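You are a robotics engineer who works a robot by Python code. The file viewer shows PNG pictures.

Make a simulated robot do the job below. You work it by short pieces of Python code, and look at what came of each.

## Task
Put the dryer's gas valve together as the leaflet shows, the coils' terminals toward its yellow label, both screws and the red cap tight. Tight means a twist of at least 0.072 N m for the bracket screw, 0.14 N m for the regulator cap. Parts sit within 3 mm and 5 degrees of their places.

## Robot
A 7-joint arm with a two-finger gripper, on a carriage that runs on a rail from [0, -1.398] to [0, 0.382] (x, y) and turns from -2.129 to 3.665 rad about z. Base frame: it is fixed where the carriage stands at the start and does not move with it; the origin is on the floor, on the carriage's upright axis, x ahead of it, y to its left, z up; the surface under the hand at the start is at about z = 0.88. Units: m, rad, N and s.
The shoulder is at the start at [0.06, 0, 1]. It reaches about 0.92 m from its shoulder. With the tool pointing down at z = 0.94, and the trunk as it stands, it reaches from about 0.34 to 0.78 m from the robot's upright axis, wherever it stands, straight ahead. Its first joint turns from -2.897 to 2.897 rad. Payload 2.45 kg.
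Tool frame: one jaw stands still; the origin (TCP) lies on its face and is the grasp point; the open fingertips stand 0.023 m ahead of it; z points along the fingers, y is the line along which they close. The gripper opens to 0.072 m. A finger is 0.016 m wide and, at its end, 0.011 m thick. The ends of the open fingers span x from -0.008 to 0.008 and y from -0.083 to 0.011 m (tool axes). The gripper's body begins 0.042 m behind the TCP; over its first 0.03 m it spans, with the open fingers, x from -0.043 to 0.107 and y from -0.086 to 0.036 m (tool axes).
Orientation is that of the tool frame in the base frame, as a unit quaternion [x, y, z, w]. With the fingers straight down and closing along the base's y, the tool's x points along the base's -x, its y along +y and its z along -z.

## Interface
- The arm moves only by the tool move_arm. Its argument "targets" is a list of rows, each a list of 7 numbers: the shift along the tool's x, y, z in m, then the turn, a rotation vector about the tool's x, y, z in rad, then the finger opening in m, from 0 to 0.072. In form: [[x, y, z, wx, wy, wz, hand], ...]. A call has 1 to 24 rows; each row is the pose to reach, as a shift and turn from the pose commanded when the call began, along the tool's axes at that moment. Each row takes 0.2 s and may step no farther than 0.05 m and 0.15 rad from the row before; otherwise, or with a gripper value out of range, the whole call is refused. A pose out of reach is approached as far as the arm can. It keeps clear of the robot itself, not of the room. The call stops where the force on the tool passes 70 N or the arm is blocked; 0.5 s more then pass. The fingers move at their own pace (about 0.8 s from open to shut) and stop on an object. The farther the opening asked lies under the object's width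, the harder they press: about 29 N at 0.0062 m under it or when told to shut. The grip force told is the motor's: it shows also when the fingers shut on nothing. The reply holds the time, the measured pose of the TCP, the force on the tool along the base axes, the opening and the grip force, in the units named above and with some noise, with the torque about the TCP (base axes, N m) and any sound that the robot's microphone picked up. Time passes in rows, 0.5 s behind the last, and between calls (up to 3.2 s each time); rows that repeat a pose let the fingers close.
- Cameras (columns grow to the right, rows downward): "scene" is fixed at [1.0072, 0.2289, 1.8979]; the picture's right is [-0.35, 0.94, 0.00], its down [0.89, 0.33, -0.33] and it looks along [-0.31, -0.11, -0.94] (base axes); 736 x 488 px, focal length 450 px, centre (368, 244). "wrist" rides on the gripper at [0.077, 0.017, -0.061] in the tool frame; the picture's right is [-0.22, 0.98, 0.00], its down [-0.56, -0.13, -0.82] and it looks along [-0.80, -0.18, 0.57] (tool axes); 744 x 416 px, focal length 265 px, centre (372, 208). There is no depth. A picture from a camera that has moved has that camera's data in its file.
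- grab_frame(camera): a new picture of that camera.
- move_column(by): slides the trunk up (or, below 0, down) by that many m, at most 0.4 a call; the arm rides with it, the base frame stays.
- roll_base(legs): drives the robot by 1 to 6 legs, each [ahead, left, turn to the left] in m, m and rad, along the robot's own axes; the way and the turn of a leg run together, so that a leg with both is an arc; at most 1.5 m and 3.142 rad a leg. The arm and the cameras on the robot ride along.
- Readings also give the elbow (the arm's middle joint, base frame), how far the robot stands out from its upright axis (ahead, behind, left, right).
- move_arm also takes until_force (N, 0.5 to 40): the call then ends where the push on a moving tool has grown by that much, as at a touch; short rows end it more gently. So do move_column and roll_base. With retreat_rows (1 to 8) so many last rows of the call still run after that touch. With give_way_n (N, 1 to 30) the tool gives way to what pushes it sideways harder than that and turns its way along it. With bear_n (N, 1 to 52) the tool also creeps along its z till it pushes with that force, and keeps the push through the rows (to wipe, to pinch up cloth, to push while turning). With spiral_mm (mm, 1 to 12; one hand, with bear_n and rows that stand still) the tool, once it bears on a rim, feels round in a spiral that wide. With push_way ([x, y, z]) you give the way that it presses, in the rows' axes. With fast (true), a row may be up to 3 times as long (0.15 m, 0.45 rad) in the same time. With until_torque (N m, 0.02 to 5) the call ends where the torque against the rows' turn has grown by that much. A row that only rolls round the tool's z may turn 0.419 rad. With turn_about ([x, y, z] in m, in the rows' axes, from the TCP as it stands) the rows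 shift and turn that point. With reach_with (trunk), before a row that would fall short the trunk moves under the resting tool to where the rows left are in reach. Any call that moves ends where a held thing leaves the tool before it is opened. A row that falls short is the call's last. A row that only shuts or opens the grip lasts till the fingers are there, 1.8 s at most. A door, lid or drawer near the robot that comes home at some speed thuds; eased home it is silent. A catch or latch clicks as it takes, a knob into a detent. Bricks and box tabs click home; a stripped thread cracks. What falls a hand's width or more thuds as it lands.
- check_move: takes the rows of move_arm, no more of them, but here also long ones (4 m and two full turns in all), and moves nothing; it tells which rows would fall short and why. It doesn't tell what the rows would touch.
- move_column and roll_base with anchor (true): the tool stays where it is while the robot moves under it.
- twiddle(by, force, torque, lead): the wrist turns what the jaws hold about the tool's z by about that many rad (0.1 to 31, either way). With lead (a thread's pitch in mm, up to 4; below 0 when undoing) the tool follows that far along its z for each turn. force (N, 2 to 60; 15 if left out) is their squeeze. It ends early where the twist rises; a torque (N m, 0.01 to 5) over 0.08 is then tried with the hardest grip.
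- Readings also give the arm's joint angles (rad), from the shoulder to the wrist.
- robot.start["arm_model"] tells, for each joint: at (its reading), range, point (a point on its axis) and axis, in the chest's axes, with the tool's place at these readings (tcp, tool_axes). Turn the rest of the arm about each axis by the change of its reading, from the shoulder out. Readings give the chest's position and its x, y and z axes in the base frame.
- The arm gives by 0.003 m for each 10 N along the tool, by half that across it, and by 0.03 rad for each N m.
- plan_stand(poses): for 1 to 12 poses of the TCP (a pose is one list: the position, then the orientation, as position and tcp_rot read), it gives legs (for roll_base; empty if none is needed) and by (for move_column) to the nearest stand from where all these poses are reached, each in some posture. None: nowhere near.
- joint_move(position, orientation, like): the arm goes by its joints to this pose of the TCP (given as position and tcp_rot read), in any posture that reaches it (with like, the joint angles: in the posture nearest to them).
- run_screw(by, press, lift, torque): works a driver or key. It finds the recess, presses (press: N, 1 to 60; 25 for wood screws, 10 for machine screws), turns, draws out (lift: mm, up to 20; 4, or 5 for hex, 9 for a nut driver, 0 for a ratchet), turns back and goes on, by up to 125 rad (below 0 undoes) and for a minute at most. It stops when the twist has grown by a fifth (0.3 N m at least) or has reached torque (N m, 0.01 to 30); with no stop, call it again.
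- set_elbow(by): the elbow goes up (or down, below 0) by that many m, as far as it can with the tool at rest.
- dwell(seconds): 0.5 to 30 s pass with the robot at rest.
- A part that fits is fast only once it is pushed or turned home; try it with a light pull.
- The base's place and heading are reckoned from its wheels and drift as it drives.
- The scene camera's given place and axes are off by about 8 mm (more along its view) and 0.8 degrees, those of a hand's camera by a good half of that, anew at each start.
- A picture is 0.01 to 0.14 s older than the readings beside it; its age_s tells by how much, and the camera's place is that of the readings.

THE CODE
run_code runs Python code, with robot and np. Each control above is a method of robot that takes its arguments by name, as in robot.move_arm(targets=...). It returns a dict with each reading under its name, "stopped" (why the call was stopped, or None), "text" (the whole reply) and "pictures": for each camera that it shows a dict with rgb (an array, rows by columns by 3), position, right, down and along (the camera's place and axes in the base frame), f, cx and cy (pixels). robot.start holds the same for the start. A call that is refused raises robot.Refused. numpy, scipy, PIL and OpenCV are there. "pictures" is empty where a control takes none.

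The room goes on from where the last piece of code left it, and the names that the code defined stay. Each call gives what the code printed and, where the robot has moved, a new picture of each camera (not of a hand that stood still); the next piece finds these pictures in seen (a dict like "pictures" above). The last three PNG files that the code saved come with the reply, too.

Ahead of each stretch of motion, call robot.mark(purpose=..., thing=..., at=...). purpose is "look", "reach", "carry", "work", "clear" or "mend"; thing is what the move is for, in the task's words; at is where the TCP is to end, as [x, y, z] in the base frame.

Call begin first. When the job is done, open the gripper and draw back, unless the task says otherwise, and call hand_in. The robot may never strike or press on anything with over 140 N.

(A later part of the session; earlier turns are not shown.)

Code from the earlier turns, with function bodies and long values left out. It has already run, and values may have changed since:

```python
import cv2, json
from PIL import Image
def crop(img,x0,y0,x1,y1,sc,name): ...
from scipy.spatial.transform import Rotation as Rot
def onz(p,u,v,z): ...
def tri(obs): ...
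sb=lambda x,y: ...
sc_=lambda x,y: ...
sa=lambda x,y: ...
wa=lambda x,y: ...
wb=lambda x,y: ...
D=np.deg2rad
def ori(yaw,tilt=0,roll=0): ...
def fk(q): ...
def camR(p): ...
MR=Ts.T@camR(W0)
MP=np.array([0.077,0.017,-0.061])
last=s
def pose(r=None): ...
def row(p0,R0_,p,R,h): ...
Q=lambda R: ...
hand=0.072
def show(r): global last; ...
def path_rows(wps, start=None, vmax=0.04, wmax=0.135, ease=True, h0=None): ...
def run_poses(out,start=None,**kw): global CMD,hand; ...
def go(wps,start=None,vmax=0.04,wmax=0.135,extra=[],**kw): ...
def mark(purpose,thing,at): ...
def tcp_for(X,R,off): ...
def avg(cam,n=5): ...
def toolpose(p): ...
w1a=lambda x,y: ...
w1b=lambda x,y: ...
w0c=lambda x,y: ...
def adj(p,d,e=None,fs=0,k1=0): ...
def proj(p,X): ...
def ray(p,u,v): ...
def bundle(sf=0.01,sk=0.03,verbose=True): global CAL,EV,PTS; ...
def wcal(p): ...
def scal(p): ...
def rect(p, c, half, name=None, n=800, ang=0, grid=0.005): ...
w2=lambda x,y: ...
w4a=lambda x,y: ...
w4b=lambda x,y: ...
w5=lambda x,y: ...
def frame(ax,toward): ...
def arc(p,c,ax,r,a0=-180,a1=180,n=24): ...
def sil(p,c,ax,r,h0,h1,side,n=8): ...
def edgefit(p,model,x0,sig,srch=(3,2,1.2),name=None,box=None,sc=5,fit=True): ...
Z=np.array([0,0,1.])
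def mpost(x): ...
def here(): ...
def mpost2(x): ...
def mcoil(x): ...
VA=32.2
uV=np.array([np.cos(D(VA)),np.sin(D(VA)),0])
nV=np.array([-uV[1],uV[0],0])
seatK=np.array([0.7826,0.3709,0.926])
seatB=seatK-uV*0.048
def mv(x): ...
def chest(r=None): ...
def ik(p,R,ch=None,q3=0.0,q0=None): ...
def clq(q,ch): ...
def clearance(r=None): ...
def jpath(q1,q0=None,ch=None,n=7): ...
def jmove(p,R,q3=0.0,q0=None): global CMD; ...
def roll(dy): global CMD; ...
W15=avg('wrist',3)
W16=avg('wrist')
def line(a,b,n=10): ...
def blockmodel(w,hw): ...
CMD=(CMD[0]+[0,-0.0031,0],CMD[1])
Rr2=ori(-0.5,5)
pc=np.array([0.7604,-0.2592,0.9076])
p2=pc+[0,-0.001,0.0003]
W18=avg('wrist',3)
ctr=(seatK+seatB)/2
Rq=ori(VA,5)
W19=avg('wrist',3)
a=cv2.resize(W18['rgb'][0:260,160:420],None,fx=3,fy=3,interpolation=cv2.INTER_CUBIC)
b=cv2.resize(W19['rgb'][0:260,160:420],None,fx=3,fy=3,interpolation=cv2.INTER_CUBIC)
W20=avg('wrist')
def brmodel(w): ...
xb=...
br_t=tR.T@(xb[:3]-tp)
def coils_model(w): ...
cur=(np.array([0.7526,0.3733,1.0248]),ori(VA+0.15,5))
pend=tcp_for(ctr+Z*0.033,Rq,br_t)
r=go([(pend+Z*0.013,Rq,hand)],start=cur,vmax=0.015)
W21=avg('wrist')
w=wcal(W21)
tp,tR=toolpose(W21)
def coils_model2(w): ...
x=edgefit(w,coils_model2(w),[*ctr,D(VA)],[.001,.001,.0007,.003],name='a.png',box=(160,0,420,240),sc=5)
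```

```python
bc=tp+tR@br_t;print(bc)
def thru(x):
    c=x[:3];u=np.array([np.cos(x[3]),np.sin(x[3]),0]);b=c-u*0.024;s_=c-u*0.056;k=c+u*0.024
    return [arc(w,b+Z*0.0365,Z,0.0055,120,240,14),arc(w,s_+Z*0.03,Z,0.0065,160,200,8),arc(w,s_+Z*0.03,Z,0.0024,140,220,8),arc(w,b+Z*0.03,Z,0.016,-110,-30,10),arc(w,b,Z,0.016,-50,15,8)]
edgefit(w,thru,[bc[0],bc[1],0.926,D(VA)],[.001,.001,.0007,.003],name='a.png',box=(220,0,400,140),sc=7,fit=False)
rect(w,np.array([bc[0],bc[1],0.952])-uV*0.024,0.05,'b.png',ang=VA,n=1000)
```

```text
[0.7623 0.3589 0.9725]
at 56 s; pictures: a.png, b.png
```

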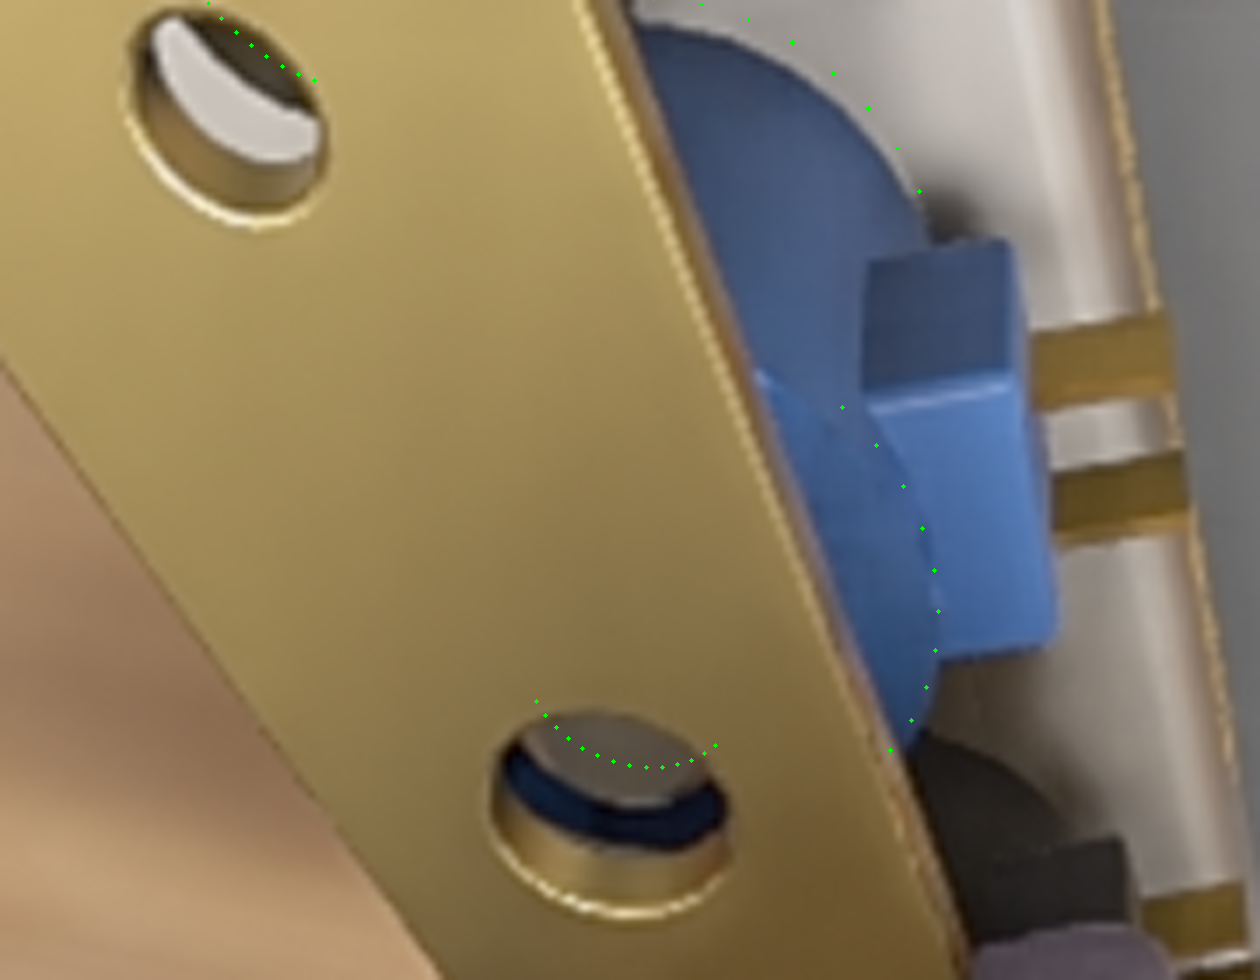

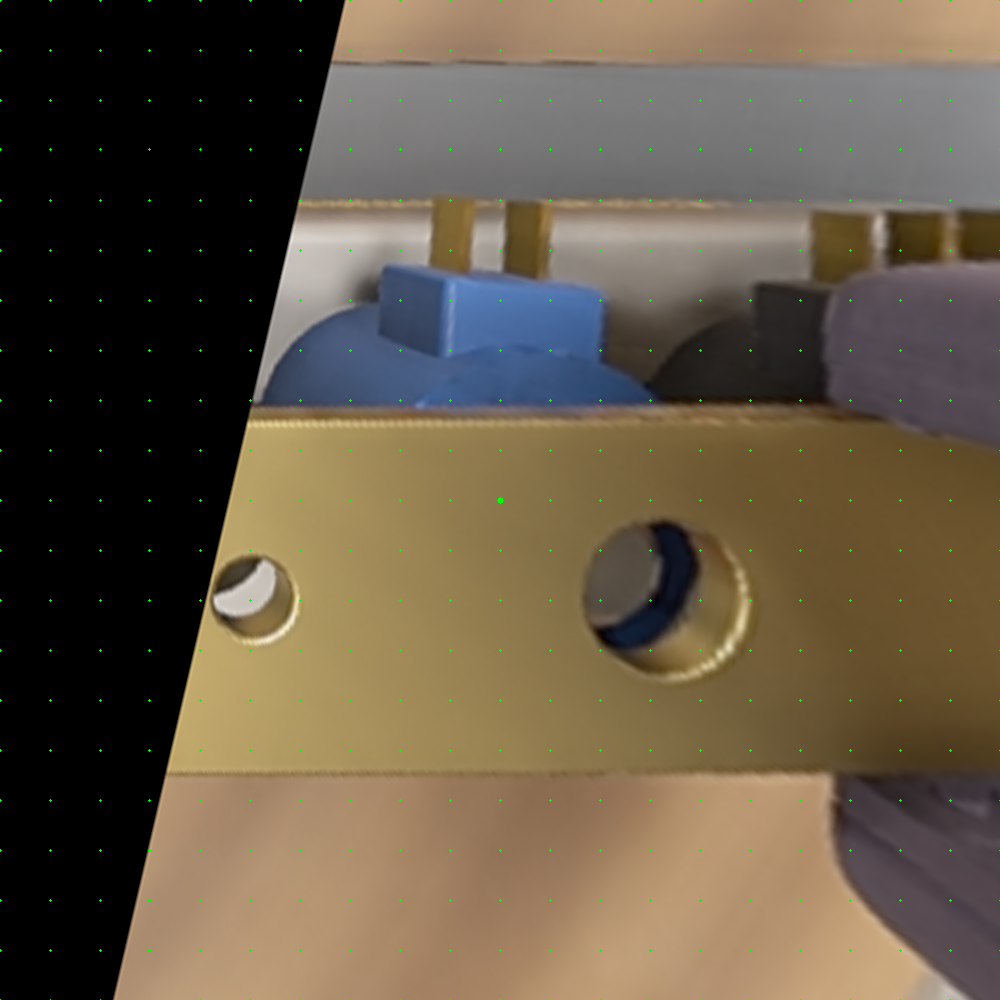

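```python
def thru(x):
    c=x[:3];u=np.array([np.cos(x[3]),np.sin(x[3]),0]);b=c-u*0.024;s_=c-u*0.056;k=c+u*0.024
    return [arc(w,b+Z*0.0365,Z,0.0055,145,225,14),arc(w,s_+Z*0.03,Z,0.0065,160,200,8),arc(w,b+Z*0.03,Z,0.016,-110,-30,10),arc(w,b,Z,0.016,-50,15,8),arc(w,k,Z,0.016,-55,-5,6)]
x=edgefit(w,thru,[0.764,0.3592,0.926,D(VA)],[.001,.001,.0007,.001],name='a.png',box=(220,0,400,140),sc=5);dl=x[:3]-bc;print(dl,dl@uV,dl@nV);dl[2]=0
assert np.linalg.norm(dl)<0.003
p0=CMD[0];dl*=0.9
mark('carry','bracket',pend+dl)
r=run_poses([(p0+dl-Z*h,Rq,hand) for h in (0.002,0.004,0.006,0.008,0.010,0.012,0.0135,0.015,0.0165,0.018)],start=CMD,until_force=5);print(pend+dl,clearance())
W22=avg('wrist',3);crop(W22['rgb'],160,0,420,240,5,'b.png')
```

```text
fit [0.7621 0.3588 0.9295 0.5548] rms px 0.29 used 0.89
[-0.0001 -0.0002 -0.0431] -0.00021269760834898046 -7.105408642537441e-05
t: 58.6 | position: [0.7528, 0.3682, 0.979] | tcp_rot: [-0.278, 0.96, 0.011, 0.041] | force: [0.2, 0.7, 0.4] | moment: [0.03, -0.05, 0.0] | grip_width: 0.0273 | grip_force: 22.2 | joint angles: [0.007, 1.058, 0.155, 0.965, -0.454, 1.234, -0.784] | elbow: [0.4319, 0.3201, 1.2668] | joints allow a turn about the tool's z of: [4.538, -2.443] | robot x, y, heading: [0.0015, 0.3195, 0.009] | stopped in row 9: the force on the tool changed by as much as was asked; the commanded pose now lies on the row's line, as far along as the tool got
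STOPPED stopped in row 9: the force on the tool changed by as much as was asked; the commanded pose now lies on the row's line, as far along as the tool got
[0.7531 0.3684 0.9798] 0.053
at 59 s; pictures: scene, wrist, a.png, b.png
```

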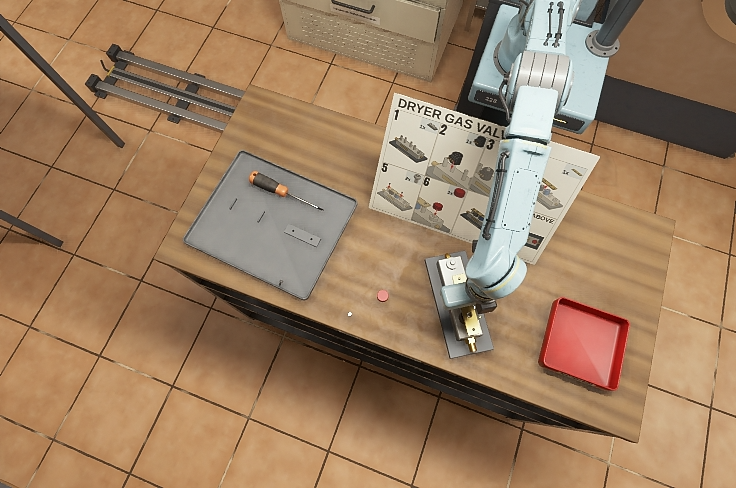

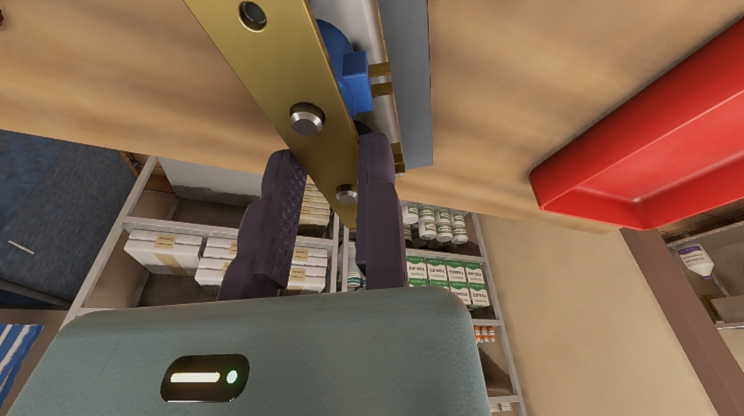

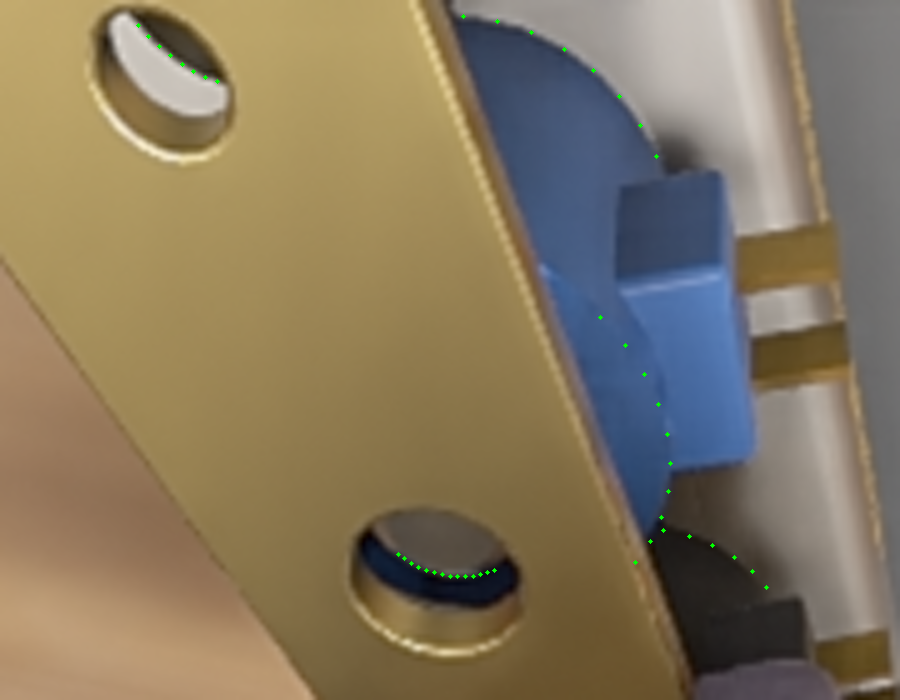

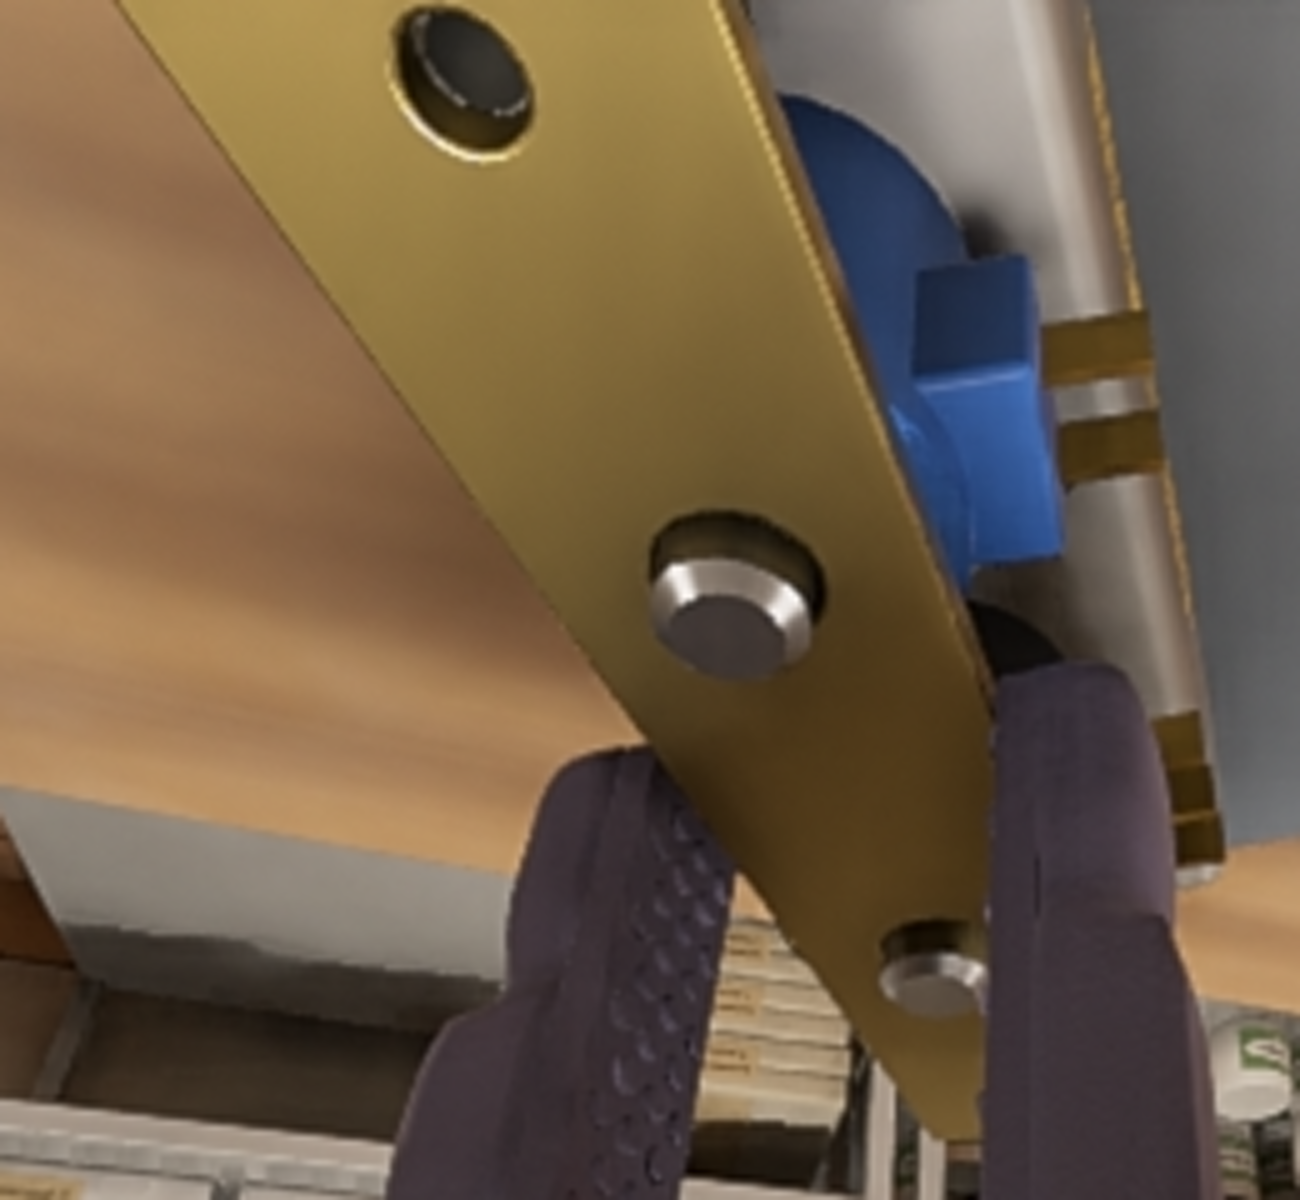

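```python
def ideal(W,p,R):
    # picture W with the camera placed by an assumed tool pose
    q=dict(W);M=R@MR;q.update(position=np.array(p)+R@MP,right=M[:,0],down=M[:,1],along=M[:,2]);return wcal(q)
w=ideal(W22,pend,Rq)
for q in [(1061,557),(975,565),(1036,368),(925,382)]:
    X=onz(w,160+q[0]/5,q[1]/5,0.952)-ctr;print(X@uV,X@nV)
pa=pend+nV*0.002
mark('clear','bracket',pa)
r=run_poses([(pend,Rq,0.034),(pa,Rq,0.034)],start=(pend,Rq))
pb=pa-Z*0.0075-uV*0.0072
mark('mend','blue coil',pb)
r=run_poses([(pa-Z*0.004-uV*0.001,Rq,hand),(pa-Z*0.0075-uV*0.003,Rq,hand),(pa-Z*0.0075-uV*0.0055,Rq,hand),(pb,Rq,hand)],start=CMD,until_force=3)
W23=avg('wrist',3);w=ideal(W23,*CMD)
rect(w,seatB+Z*0.026+nV*0.01,0.04,'a.png',ang=VA,n=1000)
```

```text
-0.01486862580440836 0.021361526865571055
-0.015705424284186274 0.014829496231636962
-0.03015723313470566 0.02310629188544376
-0.030923667976328527 0.015714109456307548
t: 59.5 | position: [0.7513, 0.3697, 0.9799] | tcp_rot: [-0.278, 0.96, 0.011, 0.041] | force: [0.3, 0.5, -0.2] | moment: [0.01, 0.02, 0.02] | grip_width: 0.0344 | grip_force: 0.0 | joint angles: [0.007, 1.054, 0.155, 0.976, -0.452, 1.223, -0.777] | elbow: [0.4334, 0.323, 1.268] | joints allow a turn about the tool's z of: [4.538, -2.443] | robot x, y, heading: [0.0015, 0.3195, 0.009]
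t: 60.7 | position: [0.7454, 0.3653, 0.9726] | tcp_rot: [-0.278, 0.96, 0.011, 0.041] | force: [-0.4, 0.1, -0.5] | moment: [-0.01, -0.04, 0.0] | grip_width: 0.0344 | grip_force: 0.1 | joint angles: [0.016, 1.044, 0.159, 1.023, -0.442, 1.182, -0.764] | elbow: [0.4303, 0.321, 1.2719] | joints allow a turn about the tool's z of: [4.712, -2.443] | robot x, y, heading: [0.0015, 0.3195, 0.009]
at 61 s; pictures: scene, wrist, a.png
```

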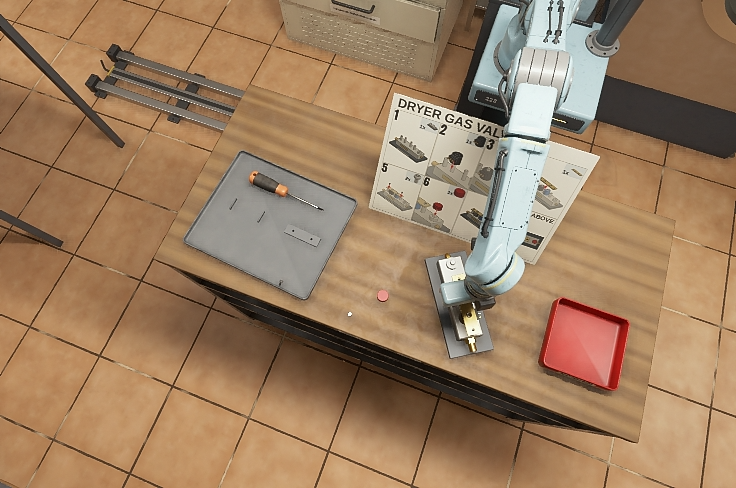

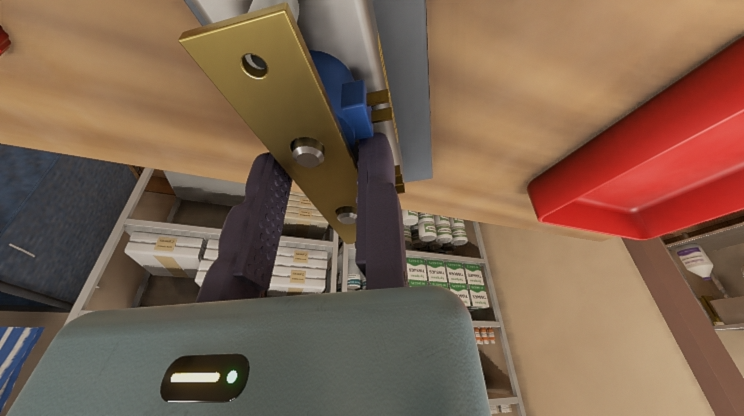

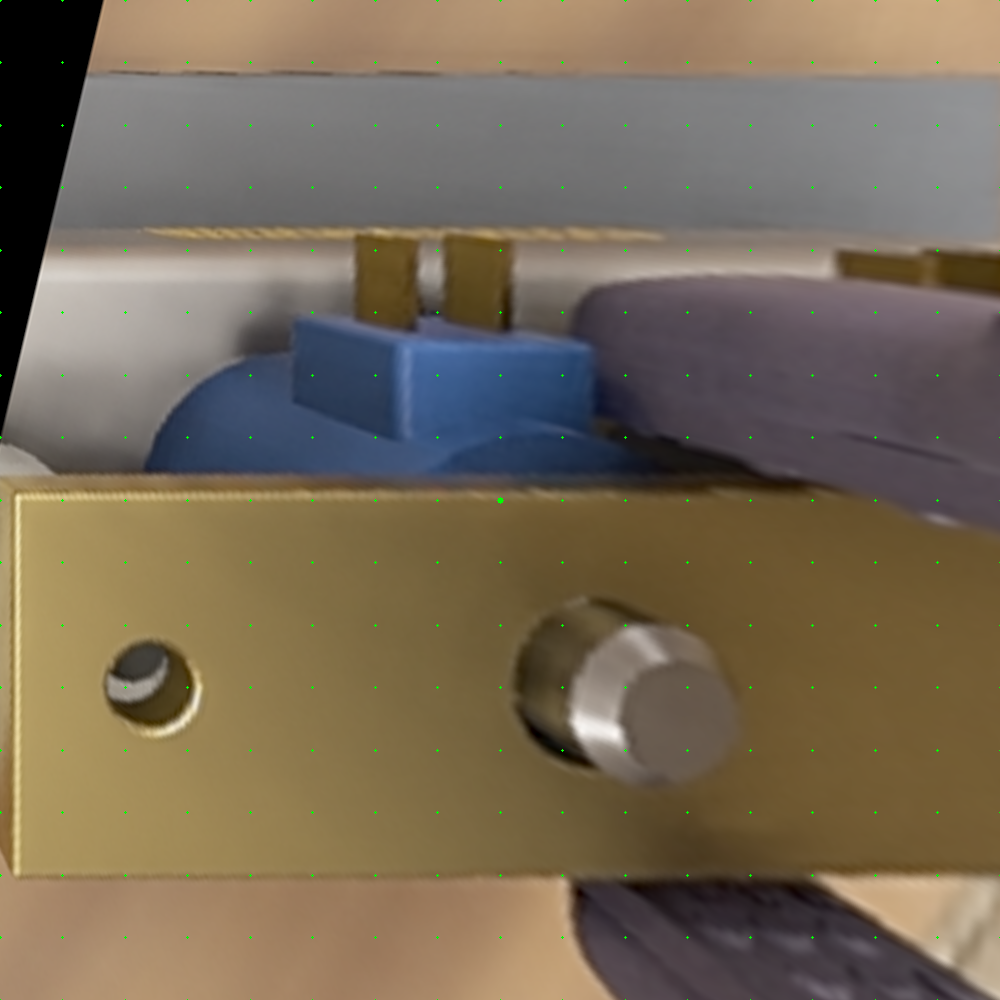

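```python
Xs=np.array([0.860,0.1262,0.8925])
holeN=ctr-uV*0.056+Z*0.033;holeF=ctr+uV*0.056+Z*0.033;print(holeN,holeF)
qg=[0,1.1,0,1.0,-0.2,0.8,2.3]
for tl in (35,40,45):
  for yr in (-0.15,-0.11,0.1):
    for yw in (10,25,35):
        R=ori(yw-180,-tl);p=tcp_for(Xs,R,[0,-0.005,0.02]);ch=np.array([0,yr,1.1])
        o=[]
        for q3 in (0,0.6):
            q,e_=ik(p,R,ch,q3,qg);o.append((clq(q,ch),round(e_,3)))
        print(tl,yr,yw,o,q.round(2))
```

```text
[0.7149 0.3283 0.959 ] [0.8097 0.388  0.959 ]
35 -0.15 10 [(-0.012, np.float64(0.008)), (-0.01, np.float64(0.014))] [-0.43  1.48 -0.49  0.39  0.25  0.82  3.  ]
35 -0.15 25 [(0.025, np.float64(0.0)), (0.04, np.float64(0.0))] [-0.23  1.52  0.6   0.31 -0.82  0.89  2.87]
35 -0.15 35 [(0.034, np.float64(0.019)), (0.042, np.float64(0.019))] [-0.23  1.55  0.6   0.21 -0.66  0.94  2.54]
35 -0.11 10 [(-0.02, np.float64(0.002)), (-0.018, np.float64(0.007))] [-0.37  1.37 -0.27  0.61  0.1   0.67  3.  ]
35 -0.11 25 [(0.017, np.float64(0.0)), (0.052, np.float64(0.0))] [-0.11  1.42  0.6   0.58 -0.83  0.74  2.96]
35 -0.11 35 [(0.025, np.float64(0.0)), (0.051, np.float64(0.0))] [-0.11  1.46  0.6   0.46 -0.63  0.83  2.58]
35 0.1 10 [(-0.009, np.float64(0.0)), (-0.013, np.float64(0.002))] [ 0.12  1.24  0.31  0.92 -0.45  0.47  3.  ]
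35 0.1 25 [(-0.024, np.float64(0.0)), (-0.01, np.float64(0.0))] [ 0.25  1.32  0.6   0.83 -0.59  0.62  2.62]
35 0.1 35 [(-0.043, np.float64(0.0)), (-0.015, np.float64(0.0))] [ 0.24  1.37  0.6   0.72 -0.43  0.76  2.25]
40 -0.15 10 [(-0.023, np.float64(0.005)), (-0.021, np.float64(0.01))] [-0.47  1.4  -0.47  0.62  0.35  0.57  3.  ]
40 -0.15 25 [(0.032, np.float64(0.0)), (0.058, np.float64(0.002))] [-0.2   1.4   0.4   0.6  -0.58  0.57  3.  ]
40 -0.15 35 [(0.043, np.float64(0.0)), (0.073, np.float64(0.0))] [-0.15  1.46  0.6   0.51 -0.61  0.68  2.67]
40 -0.11 10 [(-0.025, np.float64(0.002)), (-0.023, np.float64(0.007))] [-0.39  1.32 -0.28  0.76  0.22  0.45  3.  ]
40 -0.11 25 [(0.021, np.float64(0.0)), (0.057, np.float64(0.002))] [-0.12  1.35  0.43  0.74 -0.58  0.49  3.  ]
40 -0.11 35 [(0.032, np.float64(0.0)), (0.074, np.float64(0.0))] [-0.06  1.4   0.6   0.65 -0.57  0.6   2.66]
40 0.1 10 [(0.001, np.float64(0.0)), (-0.003, np.float64(0.002))] [ 0.11  1.21  0.26  1.02 -0.31  0.28  3.  ]
40 0.1 25 [(-0.014, np.float64(0.0)), (0.004, np.float64(0.0))] [ 0.28  1.3   0.6   0.93 -0.5   0.45  2.63]
40 0.1 35 [(-0.032, np.float64(0.0)), (-0.0, np.float64(0.0))] [ 0.28  1.34  0.6   0.82 -0.28  0.61  2.19]
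45 -0.15 10 [(-0.027, np.float64(0.004)), (-0.025, np.float64(0.009))] [-0.49  1.36 -0.43  0.76  0.42  0.36  3.  ]
45 -0.15 25 [(0.036, np.float64(0.0)), (0.059, np.float64(0.003))] [-0.22  1.34  0.27  0.74 -0.34  0.34  3.  ]
45 -0.15 35 [(0.049, np.float64(0.0)), (0.092, np.float64(0.0))] [-0.1   1.41  0.6   0.67 -0.55  0.46  2.74]
45 -0.11 10 [(-0.023, np.float64(0.002)), (-0.021, np.float64(0.006))] [-0.4   1.29 -0.26  0.87  0.3   0.26  3.  ]
45 -0.11 25 [(0.025, np.float64(0.0)), (0.058, np.float64(0.002))] [-0.13  1.31  0.34  0.85 -0.4   0.29  3.  ]
45 -0.11 35 [(0.036, np.float64(0.0)), (0.088, np.float64(0.0))] [-0.02  1.38  0.6   0.78 -0.49  0.41  2.68]
45 0.1 10 [(0.006, np.float64(0.0)), (0.003, np.float64(0.002))] [ 0.12  1.2   0.24  1.1  -0.22  0.11  3.  ]
45 0.1 25 [(-0.008, np.float64(0.0)), (0.014, np.float64(0.0))] [ 0.3   1.29  0.6   1.01 -0.36  0.3   2.57]
45 0.1 35 [(-0.026, np.float64(0.0)), (0.011, np.float64(0.0))] [ 0.31  1.33  0.6   0.9  -0.08  0.49  2.06]
at 61 s; pictures: none, as the robot has not moved
```

```python
Rs=ori(35-180,-40);ps=tcp_for(Xs,Rs,[0,-0.006,0.02]);dy=-0.14-0.3175
pl=CMD[0]+uV*0.003+Z*0.06
qa,_=ik(pl,Rq,q3=0.15)
for q3,h in ((0.2,0.14),(0.35,0.15)):
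    q1,e_=ik(ps+[0,-dy,h],Rs,q3=q3,q0=qg);print(q1,e_);jpath(q1,qa);print([clq(q1,[0,y,1.1]) for y in (0.3,0.2,0.1,0,-0.14)])
    q2,_=ik(ps,Rs,[0,-0.14,1.1],q3=q3,q0=qg);print(q2,clq(q2,[0,-0.14,1.1]))
crop(W19['rgb'],490,155,540,195,20,'a.png');crop(W15['rgb'],500,60,744,200,6,'b.png');crop(W16['rgb'],694,135,744,185,16,'c.png')
```

```text
[-0.2157  1.2271  0.2     0.5138 -0.1433  0.8772  2.4765] 2.4202861936828413e-13
  tcp [0.7486 0.368  1.0323] z [ 0.0738  0.0464 -0.9962] cam [0.6701 0.3387 1.0864] clear 0.079
  tcp [0.7724 0.4013 1.031 ] z [ 0.1609  0.0955 -0.9823] cam [0.6857 0.4086 1.0796] clear 0.065
  tcp [0.7938 0.4354 1.0314] z [ 0.2443  0.1484 -0.9583] cam [0.7181 0.4759 1.082 ] clear 0.051
  tcp [0.8127 0.4698 1.0333] z [ 0.3232  0.2036 -0.9242] cam [0.7622 0.5298 1.0949] clear 0.036
  tcp [0.8288 0.5043 1.0367] z [ 0.3968  0.2598 -0.8804] cam [0.8096 0.5632 1.1148] clear 0.022
  tcp [0.8422 0.5382 1.0416] z [ 0.4647  0.3153 -0.8274] cam [0.851  0.5745 1.1341] clear 0.007
  tcp [0.8529 0.5714 1.0478] z [ 0.5265  0.3687 -0.766 ] cam [0.8789 0.5688 1.144 ] clear -0.008
[-0.008, -0.008, -0.008, -0.008, 0.07]
[-0.2138  1.4058  0.2     0.5476 -0.0211  0.6375  2.4511] 0.053
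[-0.1863  1.2323  0.35    0.4897 -0.3332  0.909   2.5287] 4.440892098500626e-15
  tcp [0.7486 0.368  1.0323] z [ 0.0738  0.0464 -0.9962] cam [0.6701 0.3387 1.0864] clear 0.079
  tcp [0.7726 0.4036 1.0327] z [ 0.1622  0.0918 -0.9825] cam [0.6857 0.4105 1.081 ] clear 0.065
  tcp [0.7938 0.4393 1.0347] z [ 0.2462  0.1437 -0.9585] cam [0.7175 0.4794 1.0848] clear 0.05
  tcp [0.8124 0.4746 1.0384] z [ 0.3249  0.1998 -0.9244] cam [0.761  0.5345 1.0993] clear 0.036
  tcp [0.8283 0.5088 1.0437] z [ 0.3979  0.2577 -0.8805] cam [0.8082 0.5681 1.1212] clear 0.021
  tcp [0.8418 0.5412 1.0502] z [ 0.4651  0.3147 -0.8274] cam [0.85   0.5779 1.1426] clear 0.006
  tcp [0.8529 0.5714 1.0578] z [ 0.5265  0.3687 -0.766 ] cam [0.8789 0.5688 1.154 ] clear -0.009
[-0.009, -0.008, -0.009, -0.009, 0.075]
[-0.1789  1.4155  0.35    0.5475 -0.2354  0.6357  2.5369] 0.062
at 61 s; pictures: a.png, b.png, c.png
```

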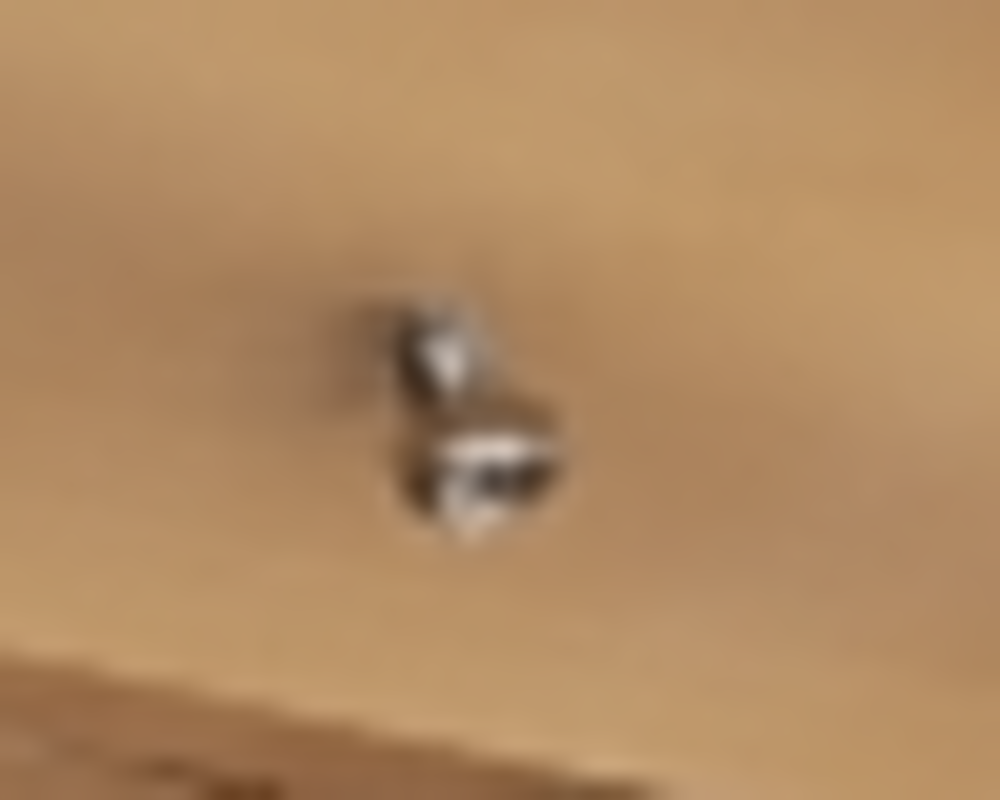

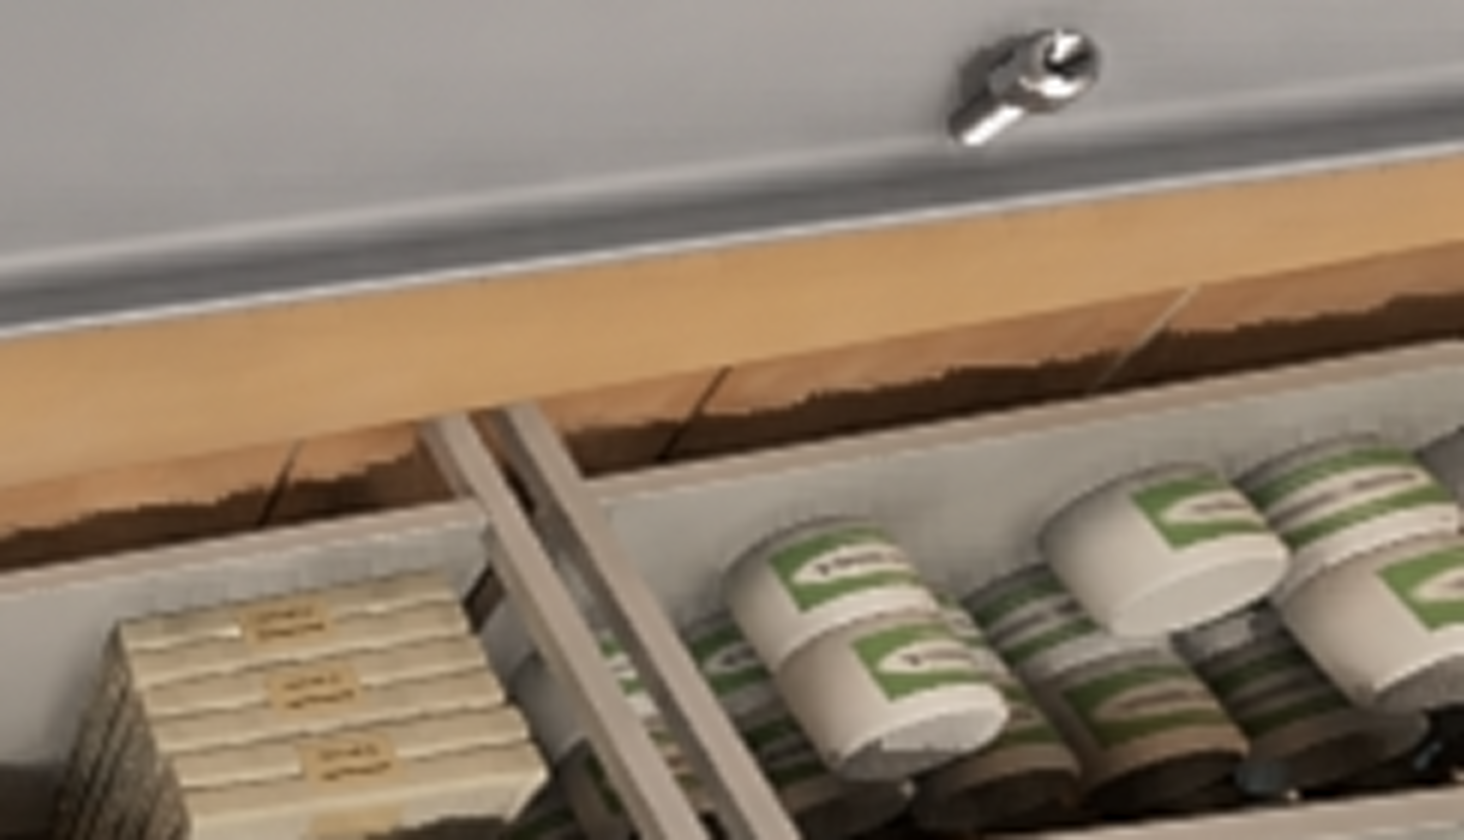

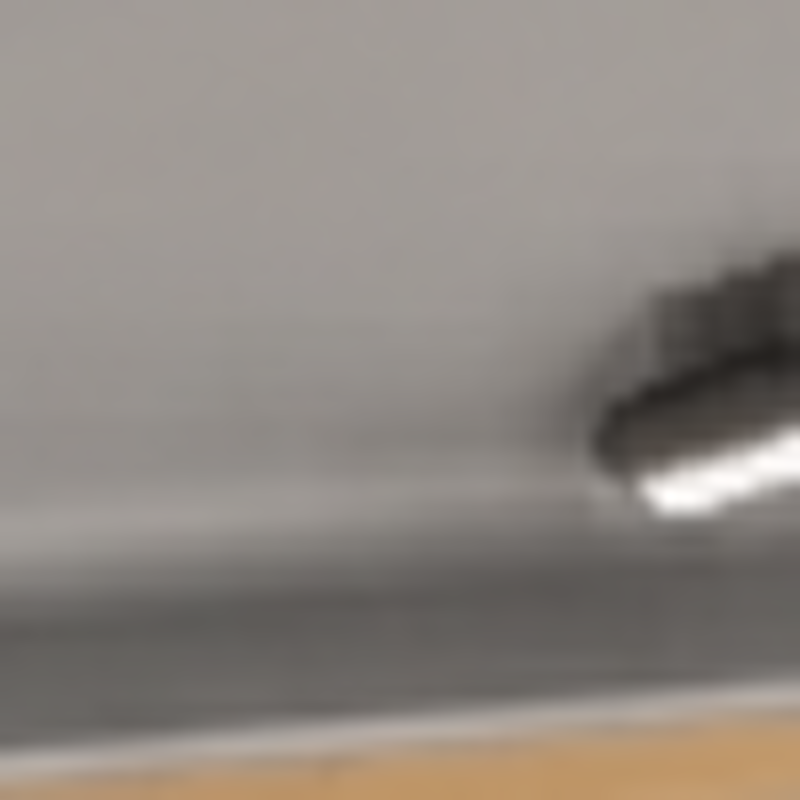

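```python
p0=CMD[0]
mark('clear','bracket',pl)
r=run_poses([(p0+uV*0.003+Z*0.003,Rq,hand),(p0+uV*0.003+Z*0.02,Rq,hand),(p0+uV*0.003+Z*0.045,Rq,hand),(pl,Rq,0.02)],start=CMD)
W24=avg('wrist',3);print(clearance());assert clearance()>0.05
mark('reach','screw',ps)
roll(dy)
W25=avg('wrist',3)
pre=ps+Z*0.03
q1,e_=ik(pre,Rs,q3=0.5,q0=qg);print(q1,e_);jpath(q1)
rect(wcal(W24),ctr+Z*0.033,0.075,'a.png',ang=VA,n=1000)
```

```text
t: 62.1 | position: [0.7484, 0.3664, 1.0328] | tcp_rot: [-0.278, 0.96, 0.011, 0.041] | force: [-0.2, 0.1, 0.3] | moment: [-0.03, -0.03, 0.0] | grip_width: 0.0204 | grip_force: 0.0 | joint angles: [0.005, 0.99, 0.148, 0.944, -0.475, 1.342, -0.827] | elbow: [0.4216, 0.3225, 1.2921] | joints allow a turn about the tool's z of: [5.061, -2.269] | robot x, y, heading: [0.0014, 0.3195, 0.009]
0.078
t: 65.1 | position: [0.7493, -0.0886, 1.0333] | tcp_rot: [-0.278, 0.96, 0.012, 0.041] | force: [-0.5, 0.0, 0.0] | moment: [-0.01, -0.02, -0.03] | grip_width: 0.0204 | grip_force: 0.2 | joint angles: [0.005, 0.99, 0.148, 0.944, -0.475, 1.342, -0.826] | elbow: [0.4193, -0.1379, 1.2908] | robot x, y, heading: [0.0037, -0.1375, 0.002]
[ 0.7486 -0.0895  1.0323] [ 0.0003 -0.141   1.0989] 0.191
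[-0.1421  1.3768  0.5     0.5736 -0.4662  0.6767  2.631 ] 3.9779179950016896e-10
  tcp [ 0.7492 -0.0959  1.0319] z [ 0.0741  0.0409 -0.9964] cam [ 0.6706 -0.1245  1.0861] clear 0.191
  tcp [ 0.7736 -0.0586  1.012 ] z [ 0.1601  0.0814 -0.9837] cam [ 0.6867 -0.0519  1.0605] clear 0.168
  tcp [ 0.795  -0.0208  0.994 ] z [ 0.2429  0.1335 -0.9608] cam [0.718  0.0186 1.0435] clear 0.146
  tcp [0.8134 0.0163 0.9777] z [ 0.3211  0.1928 -0.9272] cam [0.7607 0.0761 1.0377] clear 0.125
  tcp [0.829  0.0518 0.9631] z [ 0.3943  0.2548 -0.883 ] cam [0.8077 0.1117 1.04  ] clear 0.106
  tcp [0.8421 0.0846 0.95  ] z [ 0.4626  0.3148 -0.8288] cam [0.8498 0.122  1.0421] clear 0.09
  tcp [0.8529 0.1139 0.9378] z [ 0.5265  0.3687 -0.766 ] cam [0.8789 0.1113 1.034 ] clear 0.075
at 65 s; pictures: scene, wrist, a.png
```

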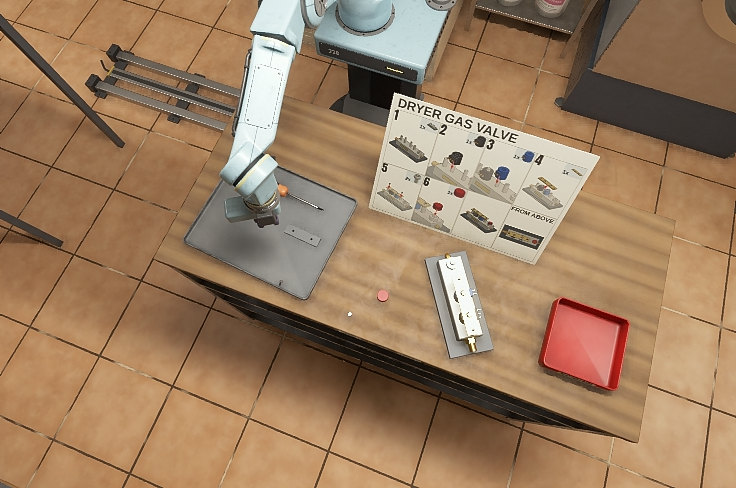

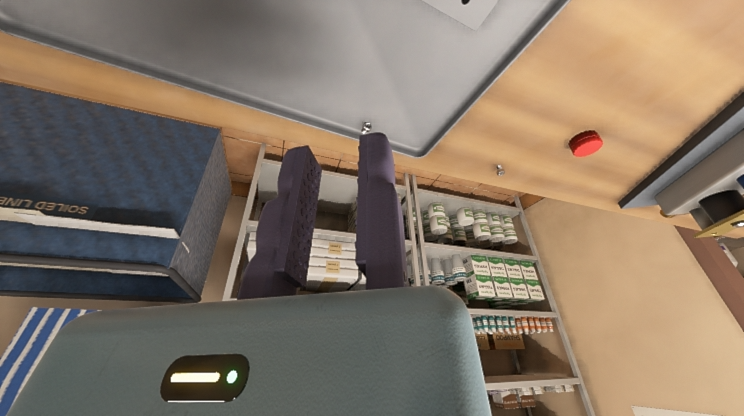

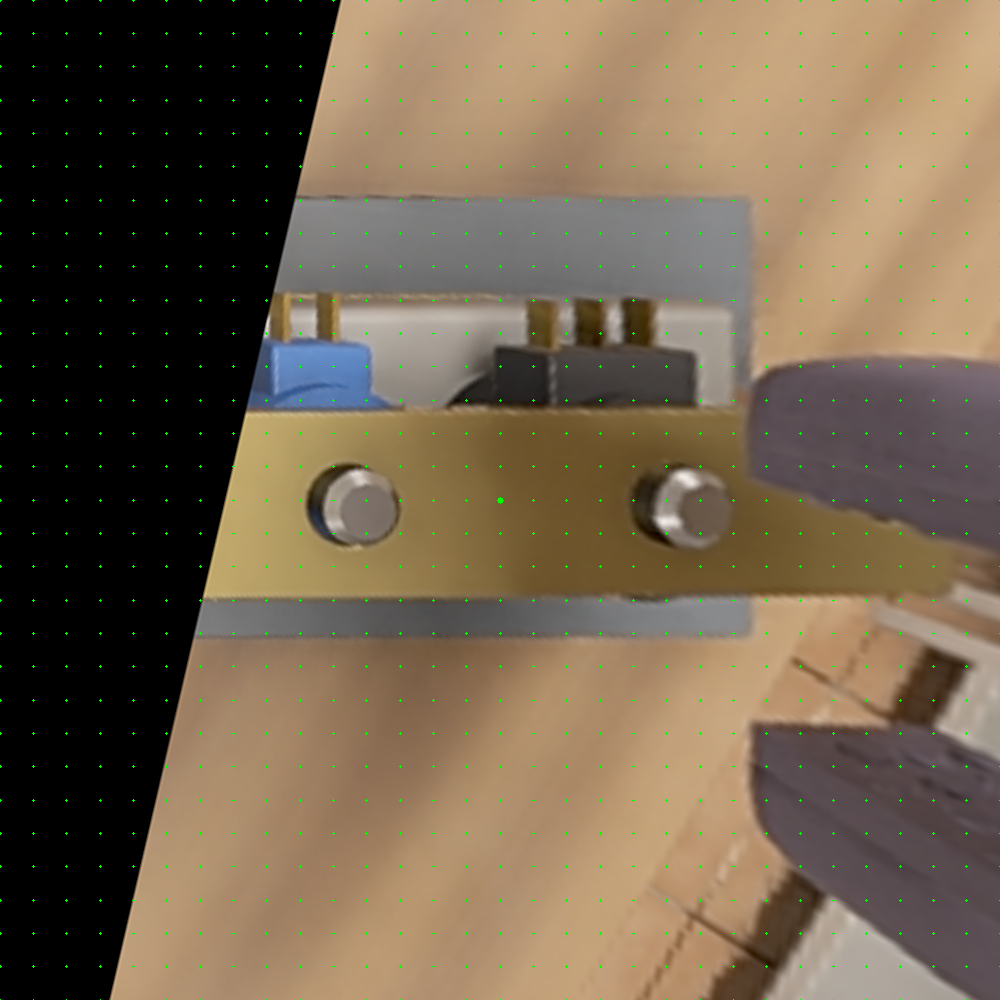

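```python
mark('reach','screw',ps)
jmove(pre,Rs,q3=0.5,q0=qg)
W26=avg('wrist');print(pre,toolpose(W26)[0])
crop(W26['rgb'],280,80,420,200,9,'a.png')
crop(W25['rgb'],475,150,525,190,20,'b.png')
print(proj(wcal(W26),[0.860,0.1262,0.895]))
```

```text
t: 70.9 | position: [0.8525, 0.1135, 0.9383] | tcp_rot: [0.897, 0.281, 0.325, -0.104] | force: [0.1, -0.1, -0.5] | moment: [0.01, 0.0, 0.01] | grip_width: 0.0204 | grip_force: 0.0 | joint angles: [-0.15, 1.372, 0.426, 0.569, -0.356, 0.674, 2.587] | elbow: [0.4562, -0.0602, 1.1459] | robot x, y, heading: [0.0037, -0.138, 0.002]
want [-0.1421  1.3768  0.5     0.5736 -0.4662  0.6767  2.631 ] clear 0.075
[0.8529 0.1139 0.9378] [0.8547 0.1124 0.9383]
[356.6346 154.6496]
at 71 s; pictures: scene, wrist, a.png, b.png
```

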